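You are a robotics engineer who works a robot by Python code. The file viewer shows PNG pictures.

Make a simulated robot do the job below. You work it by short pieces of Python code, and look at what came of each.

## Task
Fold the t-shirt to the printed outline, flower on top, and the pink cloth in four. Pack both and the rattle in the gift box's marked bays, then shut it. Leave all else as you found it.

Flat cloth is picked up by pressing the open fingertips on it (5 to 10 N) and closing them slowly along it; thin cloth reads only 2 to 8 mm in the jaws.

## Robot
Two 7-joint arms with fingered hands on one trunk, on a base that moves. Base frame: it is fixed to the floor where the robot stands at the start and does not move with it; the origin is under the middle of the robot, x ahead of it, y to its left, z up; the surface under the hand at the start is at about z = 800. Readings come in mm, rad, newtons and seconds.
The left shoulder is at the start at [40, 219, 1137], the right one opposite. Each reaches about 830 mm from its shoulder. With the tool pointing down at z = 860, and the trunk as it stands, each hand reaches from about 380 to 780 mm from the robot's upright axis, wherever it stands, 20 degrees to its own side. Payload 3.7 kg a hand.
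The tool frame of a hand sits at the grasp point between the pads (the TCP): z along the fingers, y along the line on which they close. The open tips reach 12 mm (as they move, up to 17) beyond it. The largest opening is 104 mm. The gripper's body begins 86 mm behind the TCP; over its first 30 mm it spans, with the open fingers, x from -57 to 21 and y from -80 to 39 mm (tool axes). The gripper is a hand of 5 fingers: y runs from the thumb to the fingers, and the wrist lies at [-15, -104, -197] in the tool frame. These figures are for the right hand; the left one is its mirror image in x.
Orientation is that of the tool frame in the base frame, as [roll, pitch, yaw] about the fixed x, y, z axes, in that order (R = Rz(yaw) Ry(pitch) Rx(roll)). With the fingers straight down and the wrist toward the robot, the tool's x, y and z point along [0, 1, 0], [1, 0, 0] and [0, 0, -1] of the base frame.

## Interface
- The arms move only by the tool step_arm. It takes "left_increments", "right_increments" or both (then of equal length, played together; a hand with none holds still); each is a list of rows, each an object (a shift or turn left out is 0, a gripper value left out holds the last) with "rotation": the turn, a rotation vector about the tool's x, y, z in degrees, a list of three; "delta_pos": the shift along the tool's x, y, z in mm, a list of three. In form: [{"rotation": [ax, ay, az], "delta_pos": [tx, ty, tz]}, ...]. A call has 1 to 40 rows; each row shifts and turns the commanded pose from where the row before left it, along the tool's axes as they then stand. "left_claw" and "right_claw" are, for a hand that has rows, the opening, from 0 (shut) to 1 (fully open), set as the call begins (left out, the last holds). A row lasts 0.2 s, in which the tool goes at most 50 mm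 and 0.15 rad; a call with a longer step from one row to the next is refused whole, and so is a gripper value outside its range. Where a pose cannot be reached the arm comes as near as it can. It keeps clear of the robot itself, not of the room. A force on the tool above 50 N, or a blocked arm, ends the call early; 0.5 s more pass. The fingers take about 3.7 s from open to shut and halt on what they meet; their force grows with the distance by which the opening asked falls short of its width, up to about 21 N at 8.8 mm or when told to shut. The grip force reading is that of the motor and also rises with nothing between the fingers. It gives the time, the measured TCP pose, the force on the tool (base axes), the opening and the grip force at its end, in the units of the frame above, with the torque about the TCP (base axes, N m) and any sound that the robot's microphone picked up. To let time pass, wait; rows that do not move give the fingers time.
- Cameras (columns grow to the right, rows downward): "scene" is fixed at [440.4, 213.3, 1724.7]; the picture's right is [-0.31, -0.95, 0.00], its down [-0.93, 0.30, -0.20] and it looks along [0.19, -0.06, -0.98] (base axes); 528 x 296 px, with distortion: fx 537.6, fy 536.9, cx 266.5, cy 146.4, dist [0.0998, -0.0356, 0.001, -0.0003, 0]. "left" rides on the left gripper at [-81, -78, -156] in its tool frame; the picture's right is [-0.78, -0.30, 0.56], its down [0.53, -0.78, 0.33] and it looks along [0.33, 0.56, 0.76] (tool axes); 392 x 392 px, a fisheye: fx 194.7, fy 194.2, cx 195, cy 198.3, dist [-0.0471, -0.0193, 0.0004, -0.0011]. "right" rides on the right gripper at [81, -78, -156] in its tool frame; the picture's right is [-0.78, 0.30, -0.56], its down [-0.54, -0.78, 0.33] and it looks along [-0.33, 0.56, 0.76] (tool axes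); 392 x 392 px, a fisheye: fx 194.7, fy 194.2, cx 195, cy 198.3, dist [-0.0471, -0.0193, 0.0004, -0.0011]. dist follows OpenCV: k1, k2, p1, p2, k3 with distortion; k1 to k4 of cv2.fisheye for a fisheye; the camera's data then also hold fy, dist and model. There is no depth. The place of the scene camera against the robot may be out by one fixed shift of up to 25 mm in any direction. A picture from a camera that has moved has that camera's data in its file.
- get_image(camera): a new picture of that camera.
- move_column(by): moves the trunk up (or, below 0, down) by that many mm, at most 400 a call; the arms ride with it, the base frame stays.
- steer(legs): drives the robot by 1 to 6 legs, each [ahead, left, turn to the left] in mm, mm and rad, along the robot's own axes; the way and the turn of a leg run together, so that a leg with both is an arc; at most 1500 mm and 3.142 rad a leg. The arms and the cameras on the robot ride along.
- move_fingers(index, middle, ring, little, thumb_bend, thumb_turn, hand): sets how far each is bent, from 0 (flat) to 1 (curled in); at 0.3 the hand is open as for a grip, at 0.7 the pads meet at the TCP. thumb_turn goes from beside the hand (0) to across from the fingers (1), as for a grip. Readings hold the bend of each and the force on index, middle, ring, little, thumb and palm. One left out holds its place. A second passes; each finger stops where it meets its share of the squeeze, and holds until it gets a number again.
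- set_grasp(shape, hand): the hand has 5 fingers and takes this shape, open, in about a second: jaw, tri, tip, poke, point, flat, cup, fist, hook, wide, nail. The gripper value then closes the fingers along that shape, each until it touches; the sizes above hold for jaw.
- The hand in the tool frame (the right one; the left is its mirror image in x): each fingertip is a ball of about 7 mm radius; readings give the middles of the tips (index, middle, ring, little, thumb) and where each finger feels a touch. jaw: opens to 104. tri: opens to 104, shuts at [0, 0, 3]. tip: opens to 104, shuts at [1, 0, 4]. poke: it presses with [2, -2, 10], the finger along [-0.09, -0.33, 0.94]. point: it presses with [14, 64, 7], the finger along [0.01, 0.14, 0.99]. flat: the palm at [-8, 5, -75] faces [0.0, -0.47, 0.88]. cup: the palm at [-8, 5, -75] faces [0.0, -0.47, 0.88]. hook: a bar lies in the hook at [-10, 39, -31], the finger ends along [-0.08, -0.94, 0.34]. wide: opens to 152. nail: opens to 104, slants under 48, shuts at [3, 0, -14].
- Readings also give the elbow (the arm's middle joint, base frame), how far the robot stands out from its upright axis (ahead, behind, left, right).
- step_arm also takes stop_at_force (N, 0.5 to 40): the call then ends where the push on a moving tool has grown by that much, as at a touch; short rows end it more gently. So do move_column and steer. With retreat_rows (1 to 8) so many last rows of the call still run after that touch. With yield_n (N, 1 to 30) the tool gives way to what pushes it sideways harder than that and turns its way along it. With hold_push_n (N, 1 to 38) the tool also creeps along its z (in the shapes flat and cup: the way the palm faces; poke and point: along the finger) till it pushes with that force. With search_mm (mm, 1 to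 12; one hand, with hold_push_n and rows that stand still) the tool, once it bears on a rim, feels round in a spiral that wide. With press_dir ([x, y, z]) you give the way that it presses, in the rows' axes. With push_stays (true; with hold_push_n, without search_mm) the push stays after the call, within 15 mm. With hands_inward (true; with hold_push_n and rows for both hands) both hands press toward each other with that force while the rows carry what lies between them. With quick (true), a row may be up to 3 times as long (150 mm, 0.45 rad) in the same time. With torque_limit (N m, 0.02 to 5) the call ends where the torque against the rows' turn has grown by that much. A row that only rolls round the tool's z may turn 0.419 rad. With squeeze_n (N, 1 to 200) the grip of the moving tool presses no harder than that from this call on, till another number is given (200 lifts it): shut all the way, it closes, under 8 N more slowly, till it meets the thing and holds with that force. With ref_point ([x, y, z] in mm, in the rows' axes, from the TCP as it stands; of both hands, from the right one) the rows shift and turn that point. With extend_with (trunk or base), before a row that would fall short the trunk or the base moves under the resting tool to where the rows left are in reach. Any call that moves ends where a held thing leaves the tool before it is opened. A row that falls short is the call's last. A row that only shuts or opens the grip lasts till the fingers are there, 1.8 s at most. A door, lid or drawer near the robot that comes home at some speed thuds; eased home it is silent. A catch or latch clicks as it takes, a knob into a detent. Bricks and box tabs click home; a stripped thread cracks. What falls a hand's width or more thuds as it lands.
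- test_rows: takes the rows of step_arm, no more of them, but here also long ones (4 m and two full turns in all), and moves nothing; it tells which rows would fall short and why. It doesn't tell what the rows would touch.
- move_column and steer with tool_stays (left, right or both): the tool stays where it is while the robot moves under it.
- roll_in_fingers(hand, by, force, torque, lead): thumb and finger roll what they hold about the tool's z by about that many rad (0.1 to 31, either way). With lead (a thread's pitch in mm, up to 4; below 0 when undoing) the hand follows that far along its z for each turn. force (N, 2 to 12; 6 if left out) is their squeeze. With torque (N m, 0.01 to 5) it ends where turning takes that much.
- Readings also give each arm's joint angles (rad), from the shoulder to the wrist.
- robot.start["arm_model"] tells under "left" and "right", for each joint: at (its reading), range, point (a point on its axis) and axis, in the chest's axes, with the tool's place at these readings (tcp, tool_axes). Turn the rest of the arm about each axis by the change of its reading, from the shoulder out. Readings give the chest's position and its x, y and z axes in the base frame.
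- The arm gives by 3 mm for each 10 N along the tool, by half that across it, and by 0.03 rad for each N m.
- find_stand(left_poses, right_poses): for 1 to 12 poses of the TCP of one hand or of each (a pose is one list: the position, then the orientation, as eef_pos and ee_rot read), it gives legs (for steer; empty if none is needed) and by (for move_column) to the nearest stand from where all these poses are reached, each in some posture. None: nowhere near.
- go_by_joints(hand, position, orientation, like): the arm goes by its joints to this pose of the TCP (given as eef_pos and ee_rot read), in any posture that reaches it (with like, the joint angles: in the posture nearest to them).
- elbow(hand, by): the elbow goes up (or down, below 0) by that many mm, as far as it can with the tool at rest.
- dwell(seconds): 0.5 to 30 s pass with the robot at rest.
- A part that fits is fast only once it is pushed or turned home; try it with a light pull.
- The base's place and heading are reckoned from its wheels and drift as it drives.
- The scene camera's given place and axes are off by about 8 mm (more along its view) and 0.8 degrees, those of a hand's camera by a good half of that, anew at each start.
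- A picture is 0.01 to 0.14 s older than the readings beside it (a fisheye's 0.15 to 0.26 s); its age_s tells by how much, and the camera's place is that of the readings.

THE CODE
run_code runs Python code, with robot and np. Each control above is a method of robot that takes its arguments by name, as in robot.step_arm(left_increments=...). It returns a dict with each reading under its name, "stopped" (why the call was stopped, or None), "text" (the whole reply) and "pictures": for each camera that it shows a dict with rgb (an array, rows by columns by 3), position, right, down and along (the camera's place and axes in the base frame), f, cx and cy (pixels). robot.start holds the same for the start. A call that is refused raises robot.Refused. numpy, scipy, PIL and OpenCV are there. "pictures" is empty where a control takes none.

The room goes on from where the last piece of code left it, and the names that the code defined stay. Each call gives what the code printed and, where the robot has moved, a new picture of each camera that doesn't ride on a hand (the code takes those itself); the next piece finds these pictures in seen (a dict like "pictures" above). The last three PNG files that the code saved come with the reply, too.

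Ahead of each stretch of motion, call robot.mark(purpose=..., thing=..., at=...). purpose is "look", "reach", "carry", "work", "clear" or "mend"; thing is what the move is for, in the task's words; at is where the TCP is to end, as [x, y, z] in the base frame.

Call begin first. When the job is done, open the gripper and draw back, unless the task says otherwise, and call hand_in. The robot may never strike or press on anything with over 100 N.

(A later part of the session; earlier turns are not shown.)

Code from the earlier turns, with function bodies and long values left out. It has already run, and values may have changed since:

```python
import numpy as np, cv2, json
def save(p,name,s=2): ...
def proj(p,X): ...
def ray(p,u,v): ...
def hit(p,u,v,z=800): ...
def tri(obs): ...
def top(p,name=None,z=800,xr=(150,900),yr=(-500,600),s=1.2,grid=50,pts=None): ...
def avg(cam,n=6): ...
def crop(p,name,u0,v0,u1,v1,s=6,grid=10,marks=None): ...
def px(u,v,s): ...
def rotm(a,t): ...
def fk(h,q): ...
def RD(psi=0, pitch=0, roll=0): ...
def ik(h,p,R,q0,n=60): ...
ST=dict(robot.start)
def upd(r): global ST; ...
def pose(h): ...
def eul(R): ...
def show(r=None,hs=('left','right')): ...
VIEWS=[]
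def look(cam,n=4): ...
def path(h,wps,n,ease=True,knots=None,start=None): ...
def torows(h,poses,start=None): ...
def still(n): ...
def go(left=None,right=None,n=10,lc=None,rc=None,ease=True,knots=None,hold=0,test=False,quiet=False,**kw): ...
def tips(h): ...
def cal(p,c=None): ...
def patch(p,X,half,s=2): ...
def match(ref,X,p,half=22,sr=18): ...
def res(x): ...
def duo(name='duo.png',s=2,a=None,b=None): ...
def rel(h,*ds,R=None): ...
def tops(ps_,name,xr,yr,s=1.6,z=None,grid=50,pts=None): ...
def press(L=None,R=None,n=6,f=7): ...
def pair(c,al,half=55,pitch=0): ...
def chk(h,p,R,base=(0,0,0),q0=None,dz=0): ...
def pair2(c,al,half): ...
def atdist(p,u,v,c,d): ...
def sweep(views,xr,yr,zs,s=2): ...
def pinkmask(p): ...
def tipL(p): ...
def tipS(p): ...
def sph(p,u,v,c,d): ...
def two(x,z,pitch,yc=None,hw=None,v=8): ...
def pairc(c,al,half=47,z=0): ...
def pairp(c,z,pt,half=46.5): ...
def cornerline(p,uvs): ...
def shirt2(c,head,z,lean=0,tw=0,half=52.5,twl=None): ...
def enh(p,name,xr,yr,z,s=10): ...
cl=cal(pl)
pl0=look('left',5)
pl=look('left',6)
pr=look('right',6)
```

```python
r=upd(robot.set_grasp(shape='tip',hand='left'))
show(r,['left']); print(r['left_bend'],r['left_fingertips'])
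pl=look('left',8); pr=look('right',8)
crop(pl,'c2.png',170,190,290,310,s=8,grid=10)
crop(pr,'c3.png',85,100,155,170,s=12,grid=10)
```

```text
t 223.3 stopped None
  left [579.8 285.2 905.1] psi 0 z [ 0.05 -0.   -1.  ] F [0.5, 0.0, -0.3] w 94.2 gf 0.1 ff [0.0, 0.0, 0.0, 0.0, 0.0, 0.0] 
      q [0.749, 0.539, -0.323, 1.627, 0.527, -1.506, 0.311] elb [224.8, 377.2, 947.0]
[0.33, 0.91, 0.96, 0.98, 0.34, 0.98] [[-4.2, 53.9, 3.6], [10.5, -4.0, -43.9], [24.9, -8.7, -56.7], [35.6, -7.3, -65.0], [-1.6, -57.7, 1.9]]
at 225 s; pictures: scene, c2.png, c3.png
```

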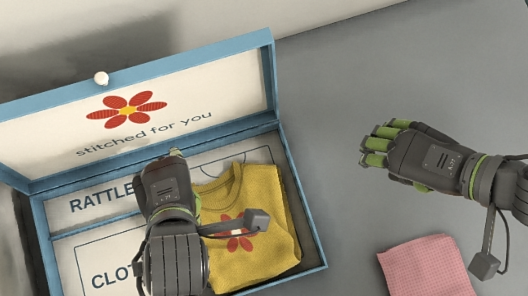

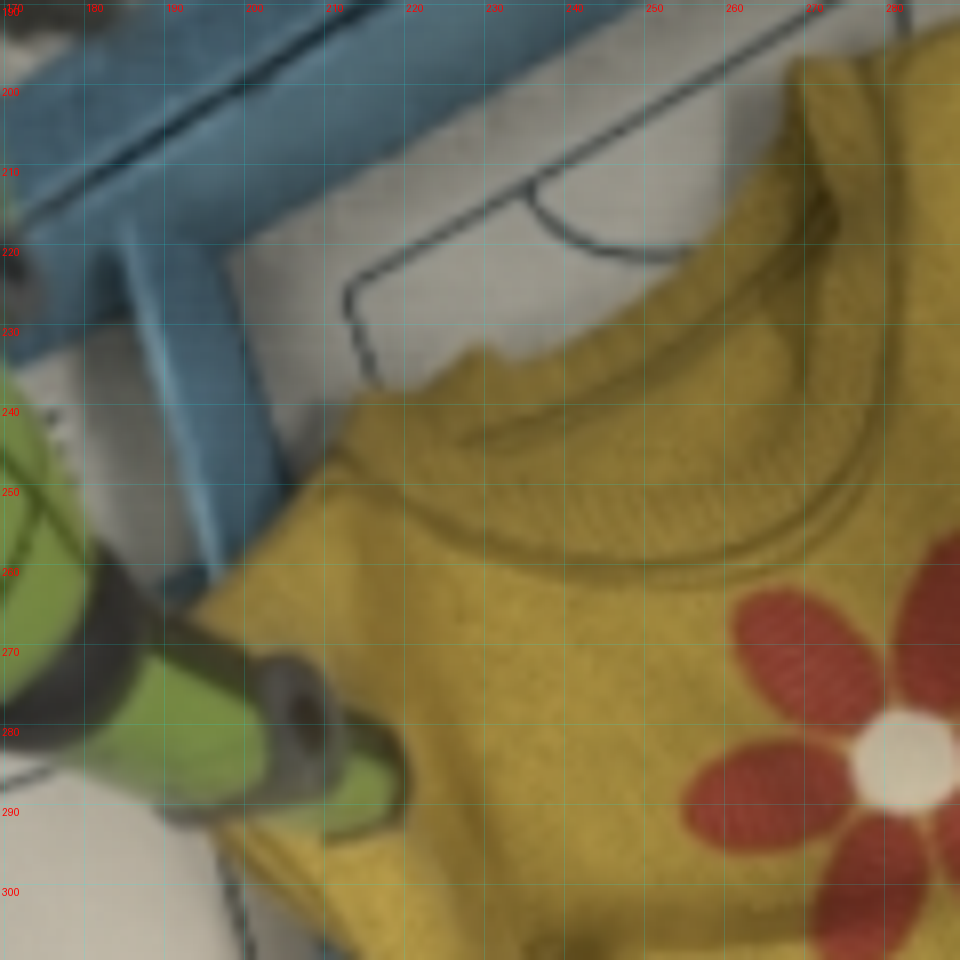

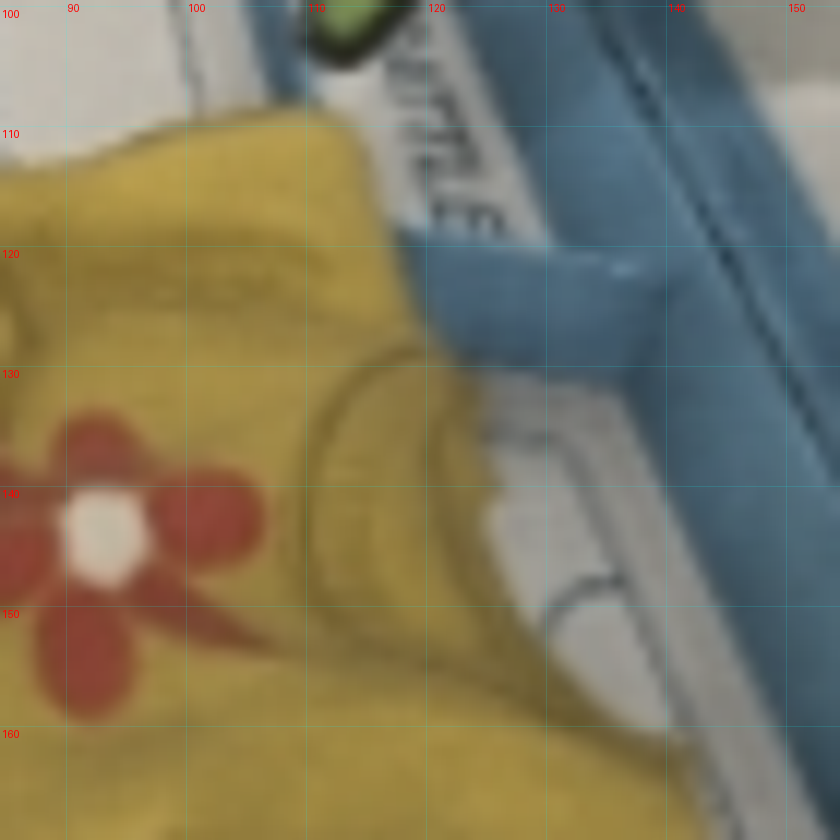

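```python
lv=[v for v in VIEWS if v['cam']=='left']
print([(i,round(v['t'],1),v['tool'][0].round(0)) for i,v in enumerate(lv[-8:])])
vA=[v for v in lv if abs(v['t']-214.8)<0.6][0]; vB=pl0
print('outline corner',tri([(cal(vA),215.3,214.3),(cal(vB),203.8,208.8),(cal(pl),212.8,226.0)]))
print('neck line',tri([(cal(vA),240.3,199.6),(cal(vB),232.0,191.0),(cal(pl),235.3,212.3)]))
print('tab',tri([(cal(vA),234.3,221.6),(cal(vB),225,216),(cal(pl),230,232.5)]))
for z in (812,818,824,830):
    print(z,'collarL',hit(cal(pl),214.3,238.8,z).round(0),'seam',hit(cal(pl),210.5,246,z).round(0),'R',hit(cal(pr),123,130.5,z).round(0))
print('div',hit(cal(pl),204.5,250,811).round(0),hit(cal(pl),196,222,811).round(0))
```

```text
[(0, 209.1, array([525., 360., 945.])), (1, 209.1, array([525., 360., 945.])), (2, 210.0, array([525., 360., 945.])), (3, 214.8, array([584., 307., 872.])), (4, 216.7, array([590., 310., 833.])), (5, 220.7, array([590., 310., 833.])), (6, 222.4, array([580., 285., 905.])), (7, 223.3, array([580., 285., 905.]))]
outline corner (array([629.9512937 , 306.34341551, 797.31618472]), [array([0.2, 0.7]), array([-0.7, -0.2]), array([ 0.4, -0.5])])
neck line (array([634.80537441, 267.00057181, 788.09077838]), [array([0.2, 0.3]), array([-0.3, -0.1]), array([ 0.1, -0.2])])
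tab (array([605.4915168 , 284.93668699, 797.66976801]), [array([0.4, 0.4]), array([-0.3, -0.1]), array([-0.1, -0.3])])
812 collarL [602. 306. 812.] seam [595. 315. 812.] R [593. 316. 812.]
818 collarL [600. 303. 818.] seam [593. 313. 818.] R [588. 308. 818.]
824 collarL [597. 301. 824.] seam [590. 310. 824.] R [582. 300. 824.]
830 collarL [594. 298. 830.] seam [588. 307. 830.] R [576. 291. 830.]
div [594. 327. 811.] [644. 326. 811.]
at 225 s; pictures: none, as the robot has not moved
```

```python
robot.mark(purpose='mend',thing='t-shirt',at=[593,304,823])
Rp=RD(0,2,8)
r=go([((584,300,875),Rp),((586,304,832),Rp)],None,n=9,lc=0.31)
print(tips('left').round(0))
pl0=look('left',5)
crop(pl0,'c1.png',150,170,280,300,s=7,grid=10)
```

```text
t 226.9 stopped None
  left [585.9 304.1 831.6] psi -0 z [ 0.03  0.14 -0.99] F [0.0, 0.0, 0.2] w 31.6 gf 0.2 ff [0.0, 0.0, 0.0, 0.0, 0.0, 0.1] 
      q [0.668, 0.536, -0.41, 1.531, 0.393, -1.353, 0.278] elb [209.1, 374.9, 930.0]
  >> ["left joints allow a turn about the tool's z of: [1.571, -2.094]"]
[[609. 305. 828.]
 [580. 307. 879.]
 [577. 320. 889.]
 [576. 331. 898.]
 [560. 305. 828.]]
at 227 s; pictures: scene, c1.png
```

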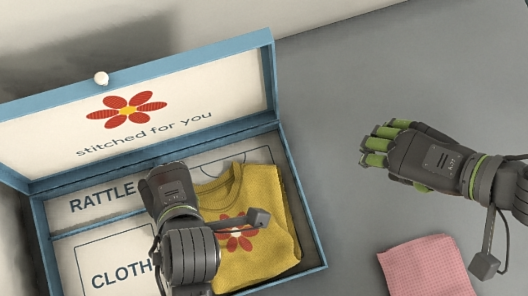

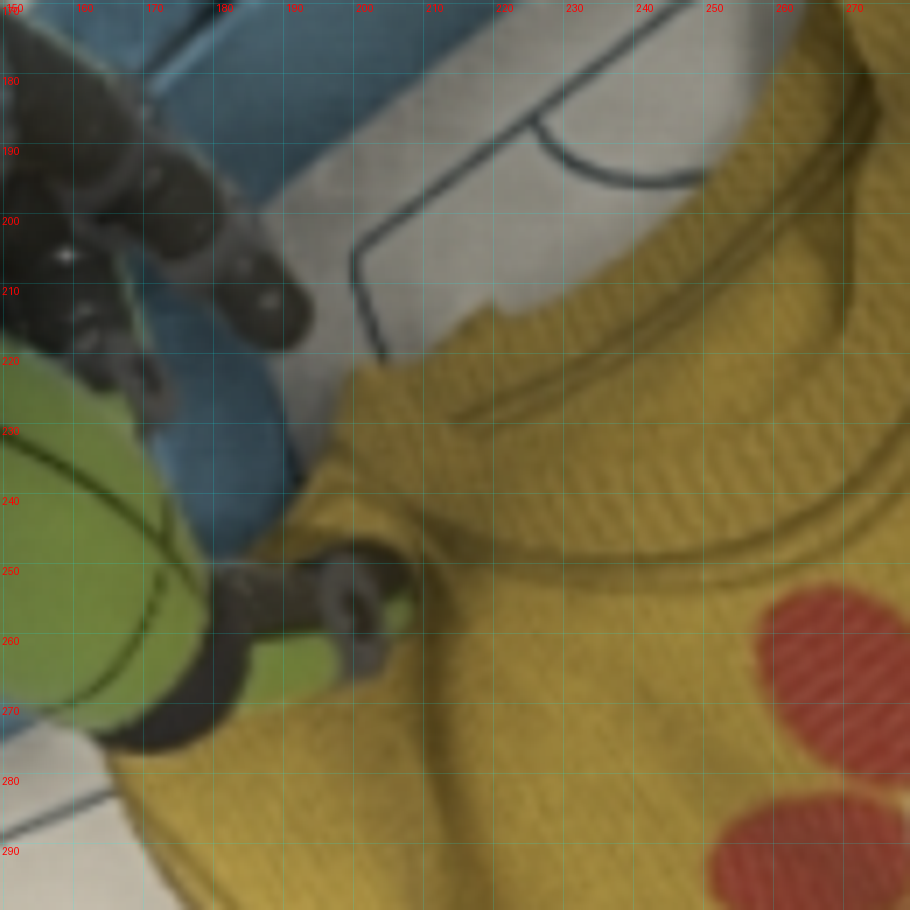

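```python
r=go([],None,n=6,hold_push_n=6)
print(tips('left').round(0))
pl0=look('left',5)
crop(pl0,'c1.png',150,170,280,300,s=7,grid=10)
```

```text
t 228.6 stopped None
  left [586.4 305.6 822.1] psi 0 z [ 0.03  0.14 -0.99] F [-0.6, -0.3, 3.7] w 34.3 gf 0.1 ff [0.1, 0.0, 0.1, 0.0, 0.0, 0.0] 
      q [0.658, 0.534, -0.412, 1.51, 0.387, -1.326, 0.276] elb [206.8, 374.0, 928.1]
  >> ["left joints allow a turn about the tool's z of: [1.571, -2.094]"]
[[610. 306. 819.]
 [581. 309. 870.]
 [578. 322. 879.]
 [576. 333. 889.]
 [562. 306. 820.]]
at 229 s; pictures: scene, c1.png
```

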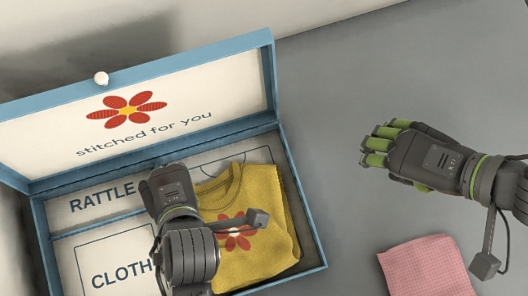

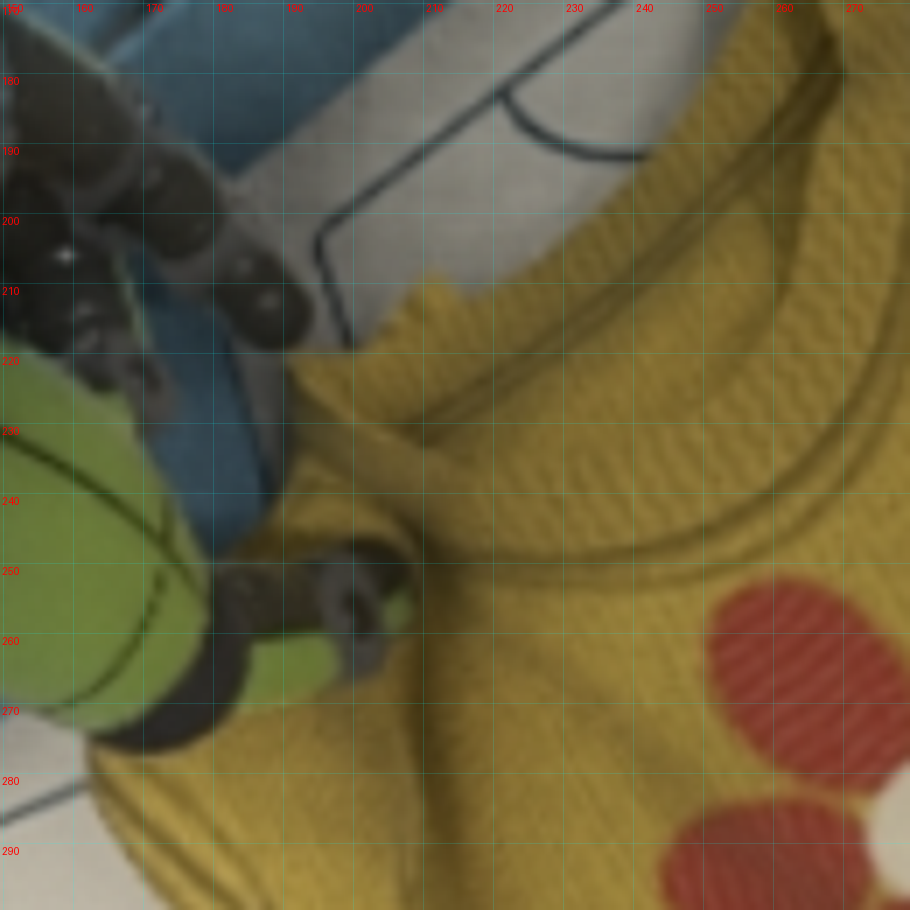

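```python
p,R=pose('left')
r=go([(p+[5,0,0],None)],None,n=8,lc=0,hold_push_n=6)
print(ST['left_fingertips'],ST['left_bend'])
pl0=look('left',5)
r=go([((585,292,880),None)],None,n=5)
ps=look('scene',4); pl=look('left',6); pr=look('right',6)
crop(pl0,'c1.png',150,170,280,300,s=7,grid=10)
duo()
crop(pr,'c3.png',35,70,170,205,s=7,grid=10)
```

```text
t 231.7 stopped None
  left [591.1 305.8 821.6] psi -0 z [ 0.03  0.14 -0.99] F [-1.8, 0.3, 5.8] w 0.0 gf 21.3 ff [0.1, 0.0, 0.0, 0.1, 0.0, 0.1] 
      q [0.67, 0.525, -0.415, 1.485, 0.384, -1.314, 0.269] elb [209.9, 372.0, 928.9]
  >> ["left joints allow a turn about the tool's z of: [1.571, -1.92]"]
[[-2.3, 2.9, 3.6], [8.7, -2.9, -57.5], [25.1, -4.8, -64.9], [37.3, -5.3, -70.7], [0.9, -11.7, 2.7]] [0.7, 1.0, 1.0, 1.0, 0.68, 1.0]
t 233.0 stopped None
  left [585.2 292.1 876.9] psi -0 z [ 0.03  0.14 -0.99] F [-0.1, 0.3, -0.2] w 0.0 gf 20.9 ff [0.1, 0.0, 0.1, 0.0, 0.1, 0.1] 
      q [0.744, 0.525, -0.407, 1.587, 0.405, -1.478, 0.286] elb [225.0, 372.0, 942.9]
  >> ["left joints allow a turn about the tool's z of: [1.745, -2.094]"]
at 233 s; pictures: scene, c1.png, duo.png, c3.png
```

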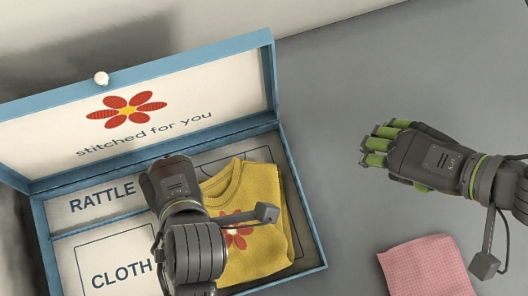

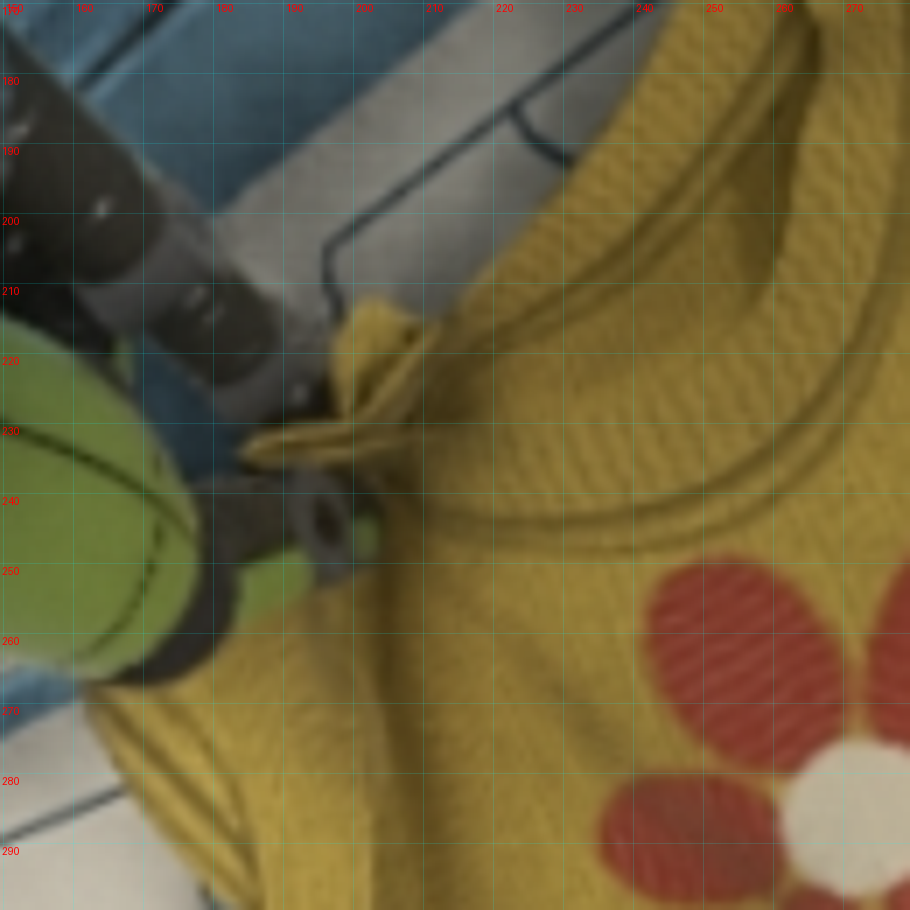

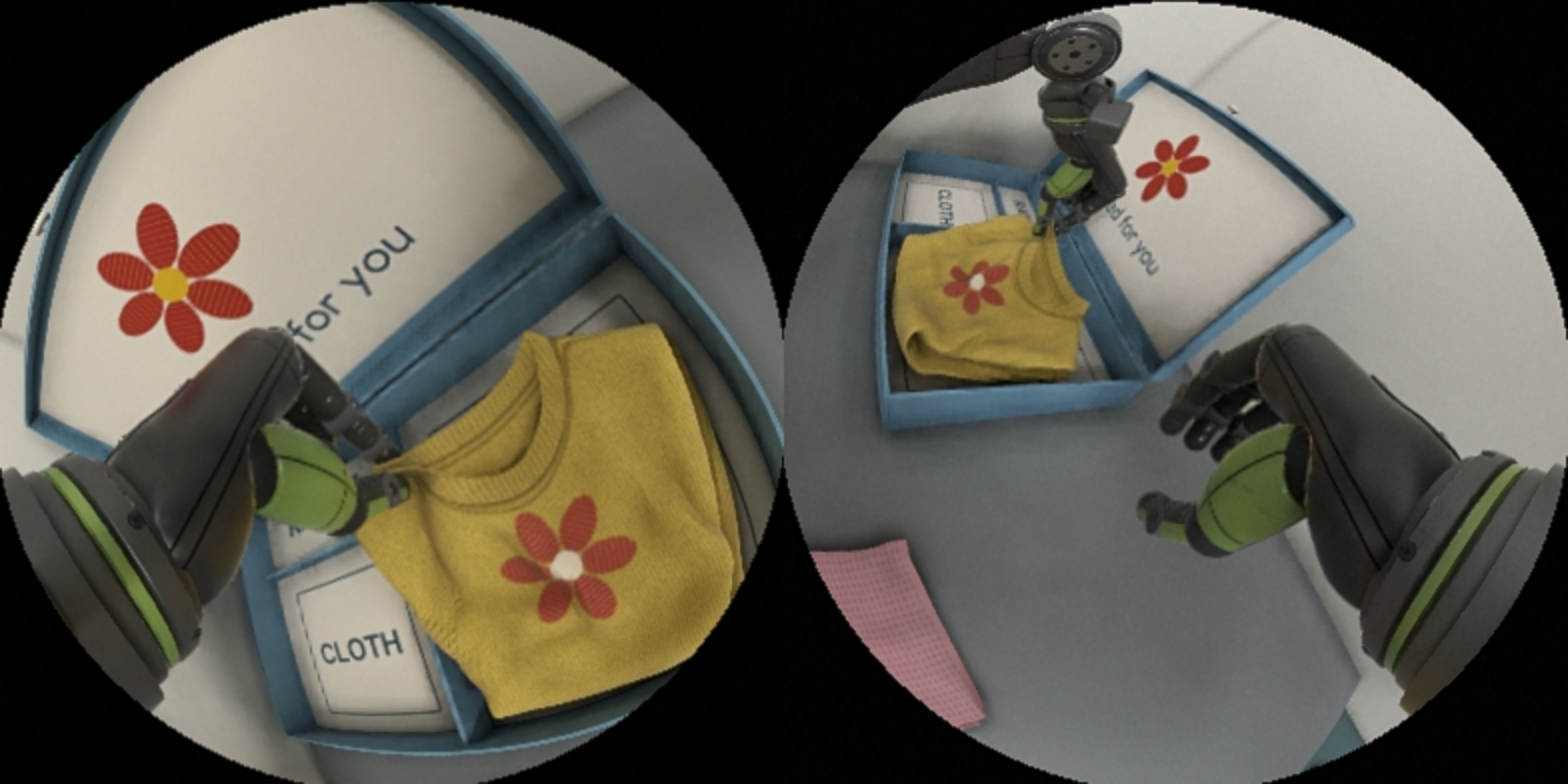

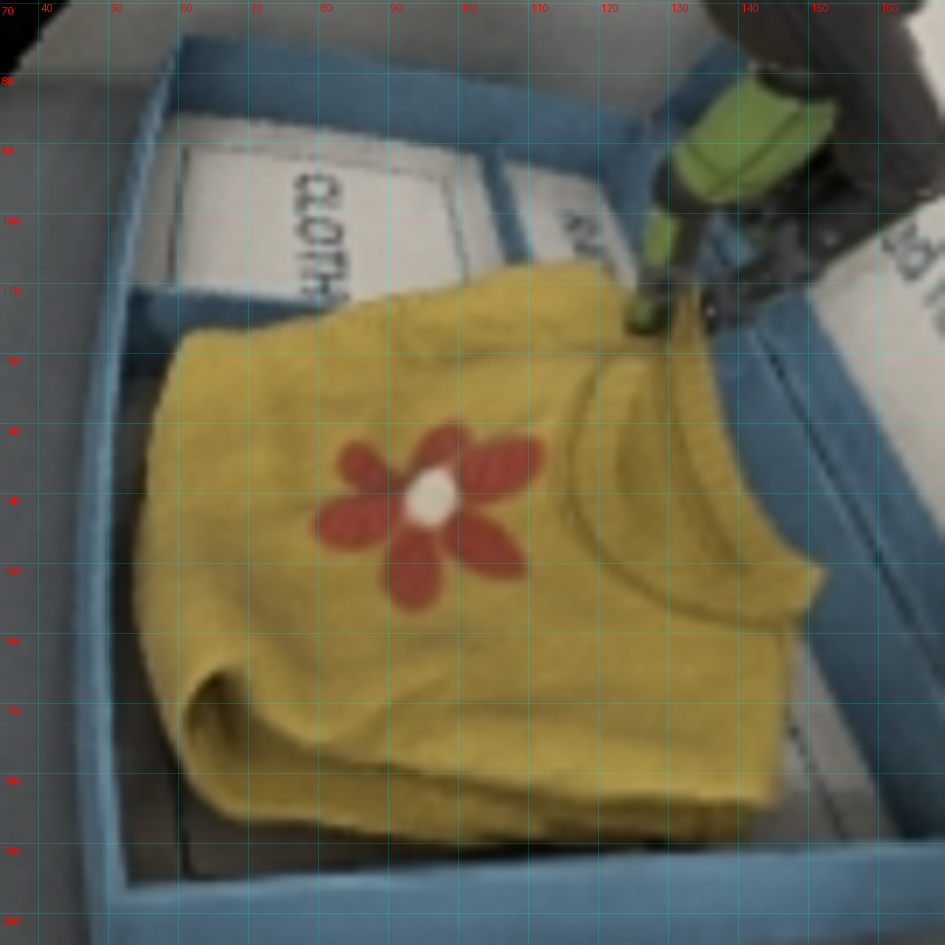

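```python
L=[((560,265,925),RD(-5,2,0)),((525,225,955),RD(-12,2,-12))]
go(L,None,n=7,test=True)
r=go(L,None,n=7)
ps=look('scene',4); pl=look('left',6); pr=look('right',6)
duo()
crop(pr,'c3.png',35,70,170,205,s=7,grid=10)
crop(ps,'c1.png',145,135,330,296,s=5,grid=20)
```

```text
TEST every row is in reach
left fingertips at the last pose, as now bent (base frame): [[526.0, 222.0, 951.0], [524.0, 246.0, 1010.0], [526.0, 264.0, 1014.0], [528.0, 276.0, 1016.0], [513.0, 228.0, 951.0]]
t 235.0 stopped None
  left [525.  225.2 954.8] psi -12 z [-0.01 -0.21 -0.98] F [0.1, -0.4, -0.4] w 0.0 gf 21.6 ff [0.0, 0.2, 0.0, 0.0, 0.1, 0.1] 
      q [0.73, 0.52, -0.194, 1.806, 0.817, -1.66, 0.283] elb [223.0, 374.1, 942.0]
  >> ["left joints allow a turn about the tool's z of: [2.094, -3.142]"]
at 235 s; pictures: scene, duo.png, c3.png, c1.png
```

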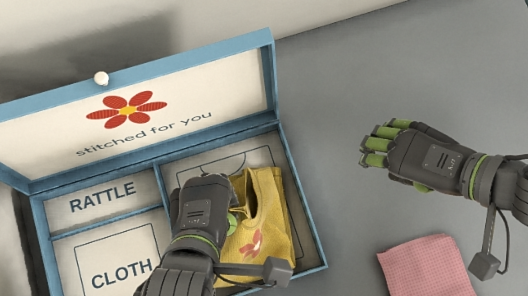

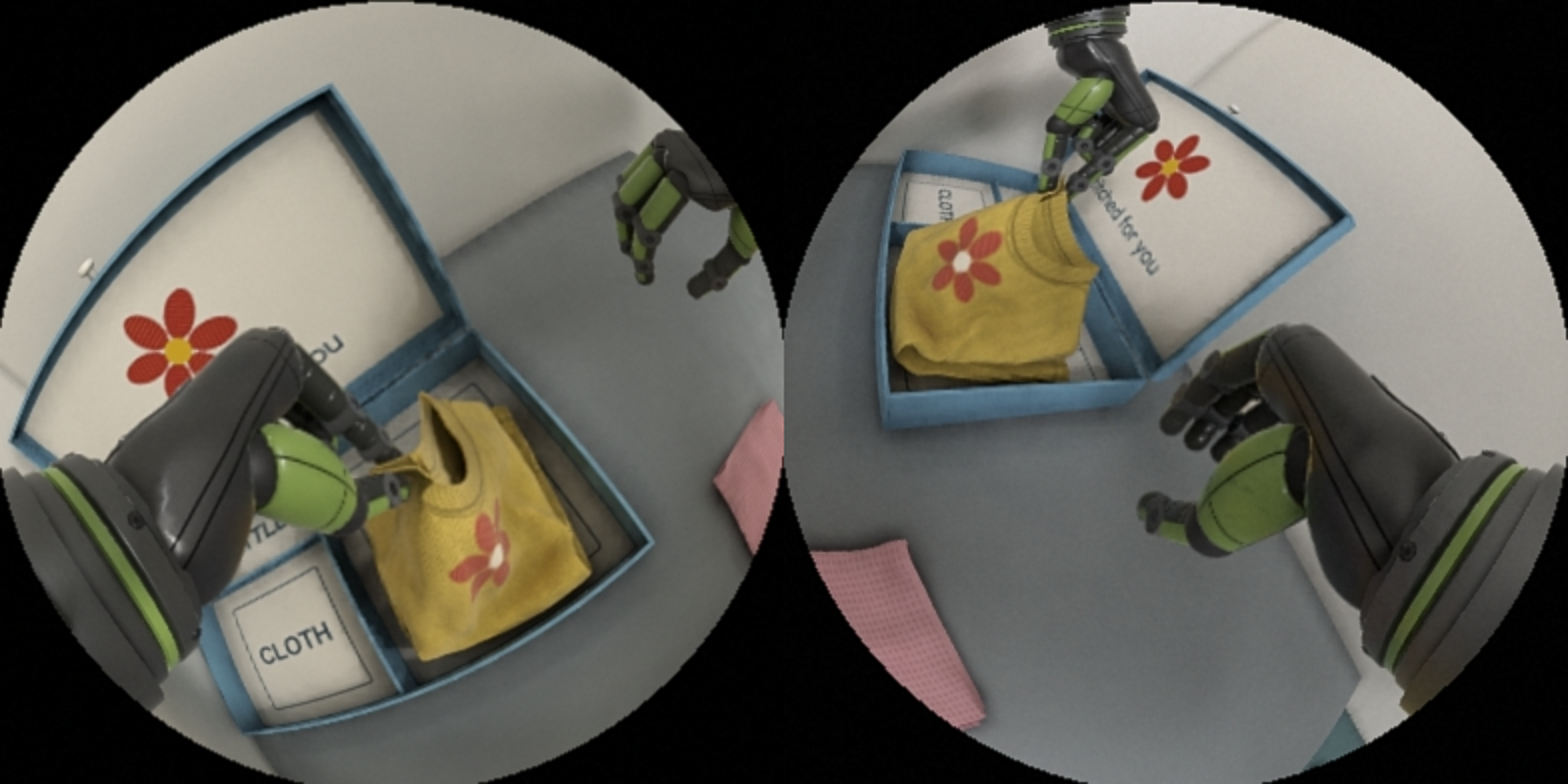

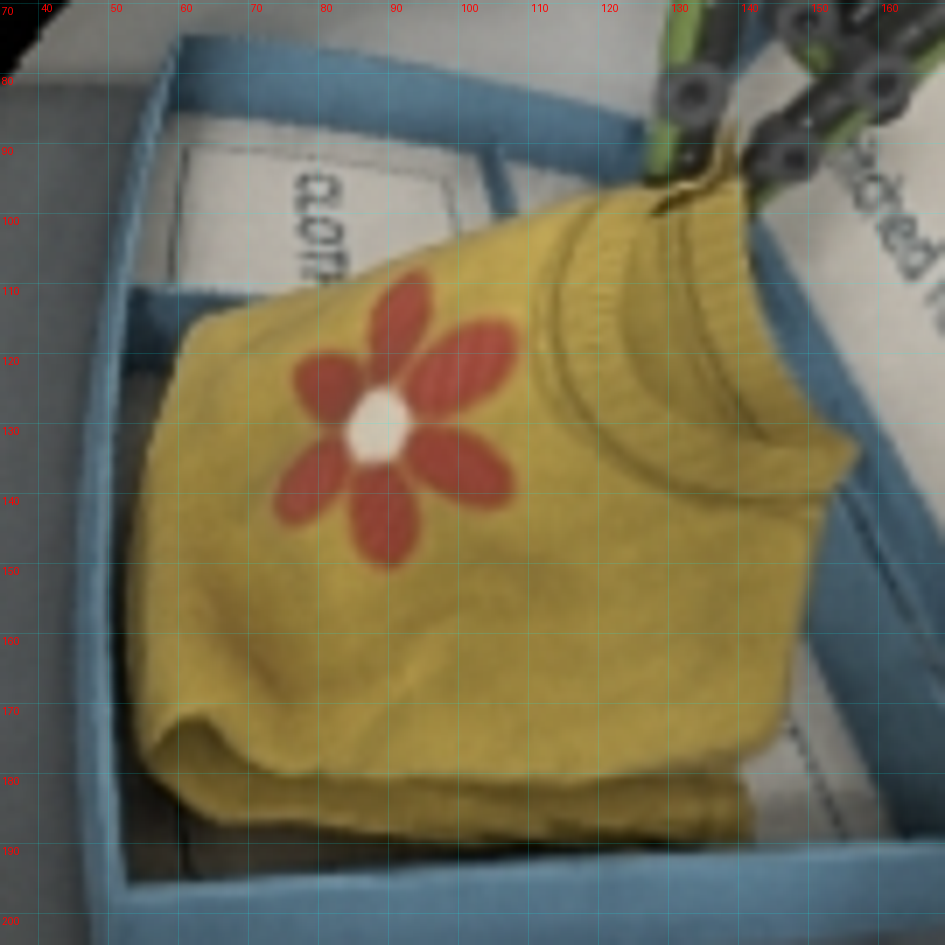

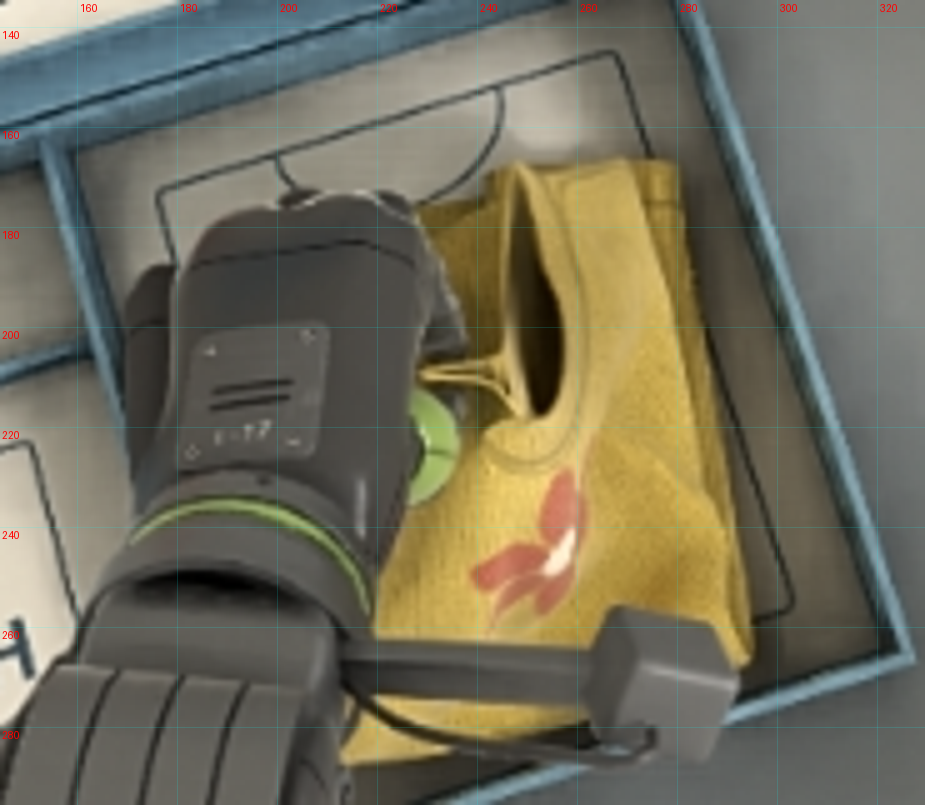

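```python
crop(pl,'c2.png',150,190,310,345,s=6,grid=10)
cl=cal(pl); P=pose('left')[0]+[-3,0,-4]
for uv in [(184,260),(192,285),(200,308),(209,329)]:
    print(uv,[ (z,hit(cl,*uv,z).round(0)[:2].tolist(), round(np.linalg.norm(hit(cl,*uv,z)-P))) for z in (930,910,890,870,850,830)])
print('foldL',tri([(cl,209,329),(cal(pr),62,115)]))
print('foldR',tri([(cl,296,288),(cal(pr),55,178),(cal(ps),295,267)]))
print('flower',tri([(cl,249,278),(cal(pr),88.5,130.3),(cal(ps),257,245)]))
print('collarR',tri([(cl,210,196),(cal(pr),157,133.5),(cal(ps),248.5,166.5)]))
```

```text
(184, 260) [(930, [515.0, 254.0], 36), (910, [524.0, 261.0], 54), (890, [533.0, 267.0], 75), (870, [542.0, 274.0], 96), (850, [550.0, 280.0], 118), (830, [559.0, 287.0], 141)]
(192, 285) [(930, [486.0, 260.0], 54), (910, [492.0, 267.0], 66), (890, [497.0, 274.0], 82), (870, [503.0, 281.0], 100), (850, [509.0, 288.0], 120), (830, [514.0, 295.0], 140)]
(200, 308) [(930, [460.0, 265.0], 77), (910, [463.0, 273.0], 86), (890, [466.0, 280.0], 100), (870, [468.0, 288.0], 115), (850, [471.0, 295.0], 133), (830, [474.0, 303.0], 151)]
(209, 329) [(930, [435.0, 268.0], 100), (910, [435.0, 276.0], 109), (890, [435.0, 284.0], 121), (870, [435.0, 292.0], 136), (850, [435.0, 300.0], 153), (830, [436.0, 308.0], 170)]
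foldL (array([431.01416952, 304.04062526, 843.66871733]), [array([0.7, 2.7]), array([1.9, 0.6])])
foldR (array([414.74440276, 169.43656772, 820.17545178]), [array([-0.9,  1. ]), array([0.9, 0.1]), array([1.2, 0.4])])
flower (array([465.62093921, 214.65215782, 877.18818456]), [array([-1.8,  2.3]), array([1.3, 0.5]), array([1.8, 0.1])])
collarR (array([578.51491221, 191.94244385, 905.54342722]), [array([-0.9,  1.5]), array([1.7, 0.5]), array([0.6, 1. ])])
at 235 s; pictures: c2.png
```

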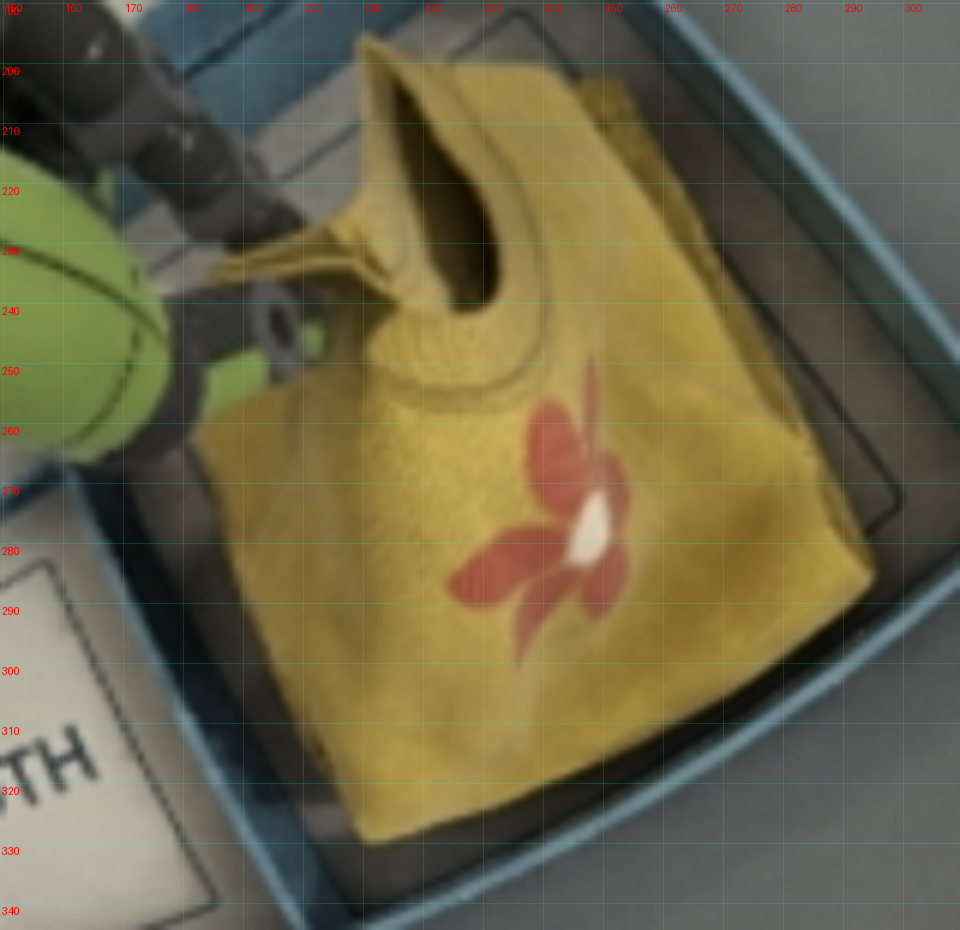

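```python
L=[((545,208,925),RD(-22,2,-36))]
go(L,None,n=5,test=True)
r=go(L,None,n=5)
ps=look('scene',4); pl=look('left',6); pr=look('right',6)
duo()
crop(pl,'c2.png',140,160,330,350,s=5,grid=10)
crop(ps,'c1.png',145,135,330,296,s=5,grid=20)
```

```text
TEST every row is in reach
left fingertips at the last pose, as now bent (base frame): [[545.0, 203.0, 923.0], [556.0, 248.0, 967.0], [561.0, 265.0, 964.0], [566.0, 276.0, 961.0], [534.0, 211.0, 922.0]]
t 236.7 stopped None
  left [544.8 207.7 925.3] psi -22 z [-0.19 -0.56 -0.81] F [-0.1, -0.7, -0.6] w 0.0 gf 21.5 ff [0.0, 0.0, 0.0, 0.1, 0.1, 0.1] 
      q [0.726, 0.433, -0.049, 1.41, 1.169, -1.569, 0.017] elb [230.0, 352.0, 932.9]
  >> ["left joints allow a turn about the tool's z of: [1.222, -2.443]"]
at 237 s; pictures: scene, duo.png, c2.png, c1.png
```

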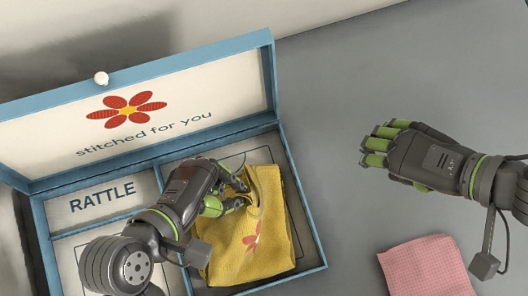

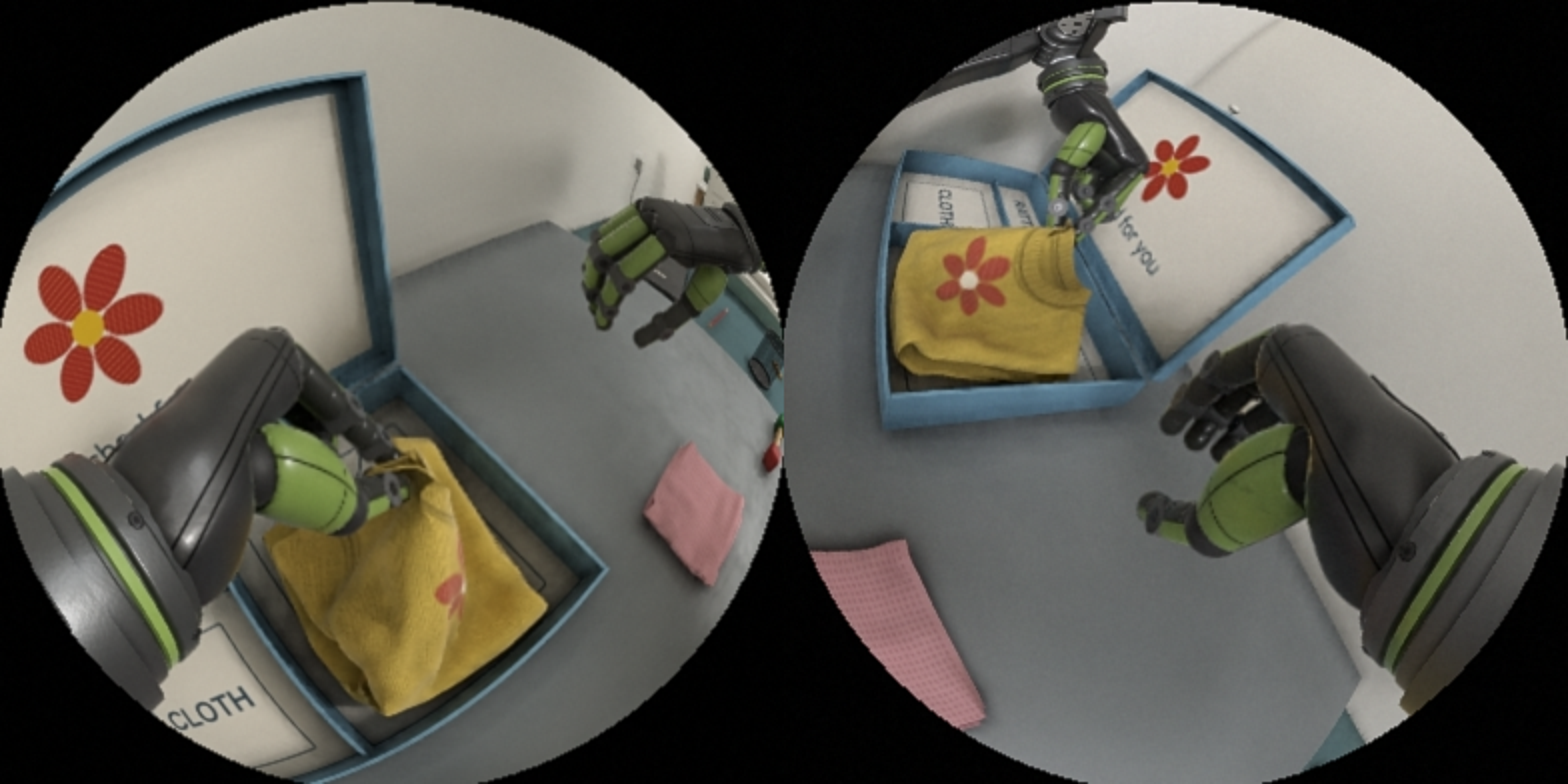

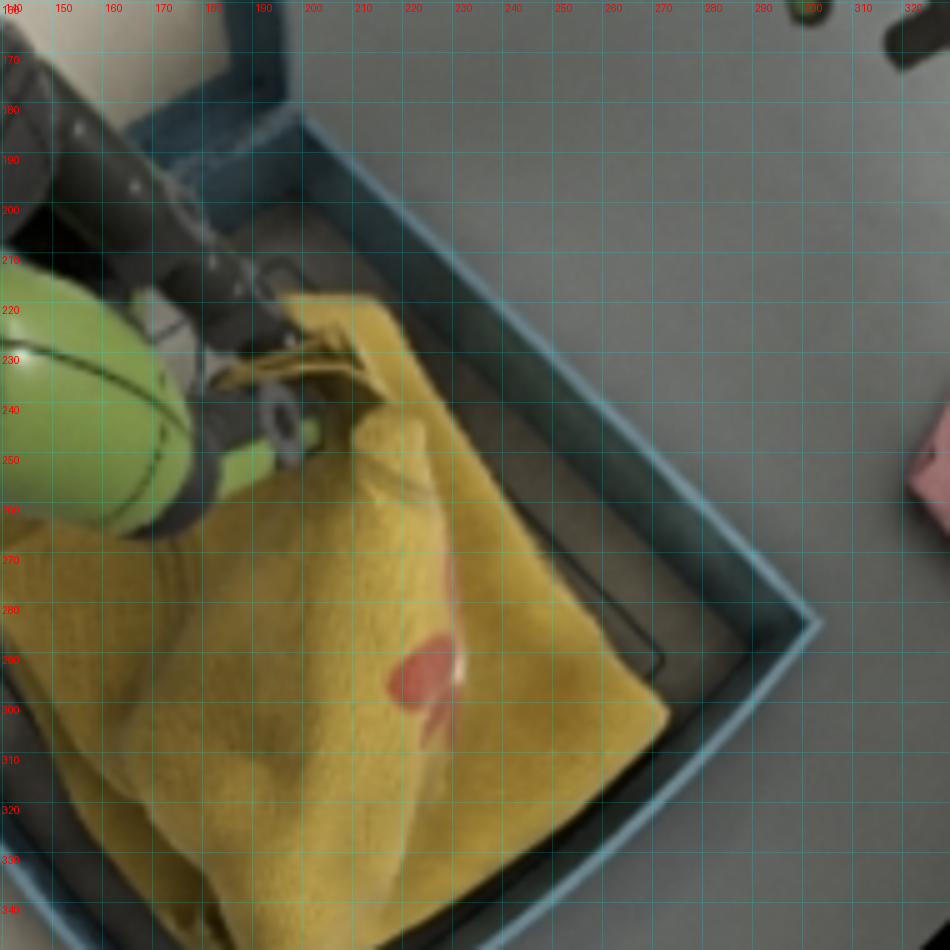

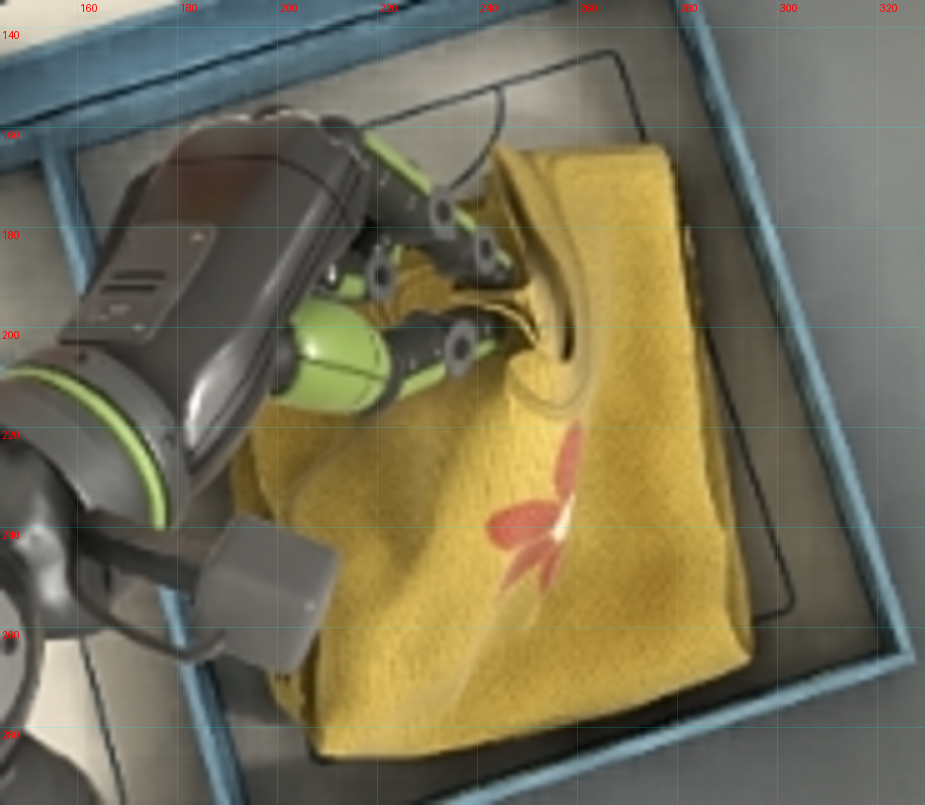

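```python
pl=look('left',14); ps=look('scene',12)
def crop2(p,name,u0,v0,u1,v1,s=6,gam=0.7,grid=10,marks=None):
    q=dict(p); a=(np.asarray(p['rgb'],float)/255)**gam
    q['rgb']=(np.clip(a,0,1)*255).astype(np.uint8); crop(q,name,u0,v0,u1,v1,s=s,grid=grid,marks=marks)
crop2(pl,'c2.png',115,215,255,370,s=7,gam=0.6)
crop2(ps,'c1.png',175,160,275,296,s=8,gam=0.7)
cl=cal(pl); cs=cal(ps)
for uv in [(132,270),(150,300),(165,312),(175,272),(178,285),(190,262),(180,340)]:
    print(uv,[ (z,hit(cl,*uv,z).round(0)[:2].tolist()) for z in (880,860,840,825)])
print('shoulder',tri([(cl,165,311),(cs,203,236)]))
```

```text
(132, 270) [(880, [566.0, 282.0]), (860, [575.0, 284.0]), (840, [583.0, 286.0]), (825, [590.0, 288.0])]
(150, 300) [(880, [524.0, 285.0]), (860, [529.0, 287.0]), (840, [533.0, 290.0]), (825, [537.0, 291.0])]
(165, 312) [(880, [504.0, 280.0]), (860, [506.0, 282.0]), (840, [509.0, 284.0]), (825, [511.0, 285.0])]
(175, 272) [(880, [535.0, 242.0]), (860, [540.0, 241.0]), (840, [546.0, 239.0]), (825, [550.0, 238.0])]
(178, 285) [(880, [520.0, 249.0]), (860, [525.0, 248.0]), (840, [529.0, 247.0]), (825, [532.0, 246.0])]
(190, 262) [(880, [534.0, 221.0]), (860, [539.0, 218.0]), (840, [545.0, 214.0]), (825, [549.0, 211.0])]
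(180, 340) [(880, [468.0, 288.0]), (860, [467.0, 291.0]), (840, [466.0, 293.0]), (825, [466.0, 295.0])]
shoulder (array([503.44264064, 283.24616286, 894.63123149]), [array([-4.9,  2. ]), array([ 3.7, -0.6])])
at 237 s; pictures: c2.png, c1.png
```

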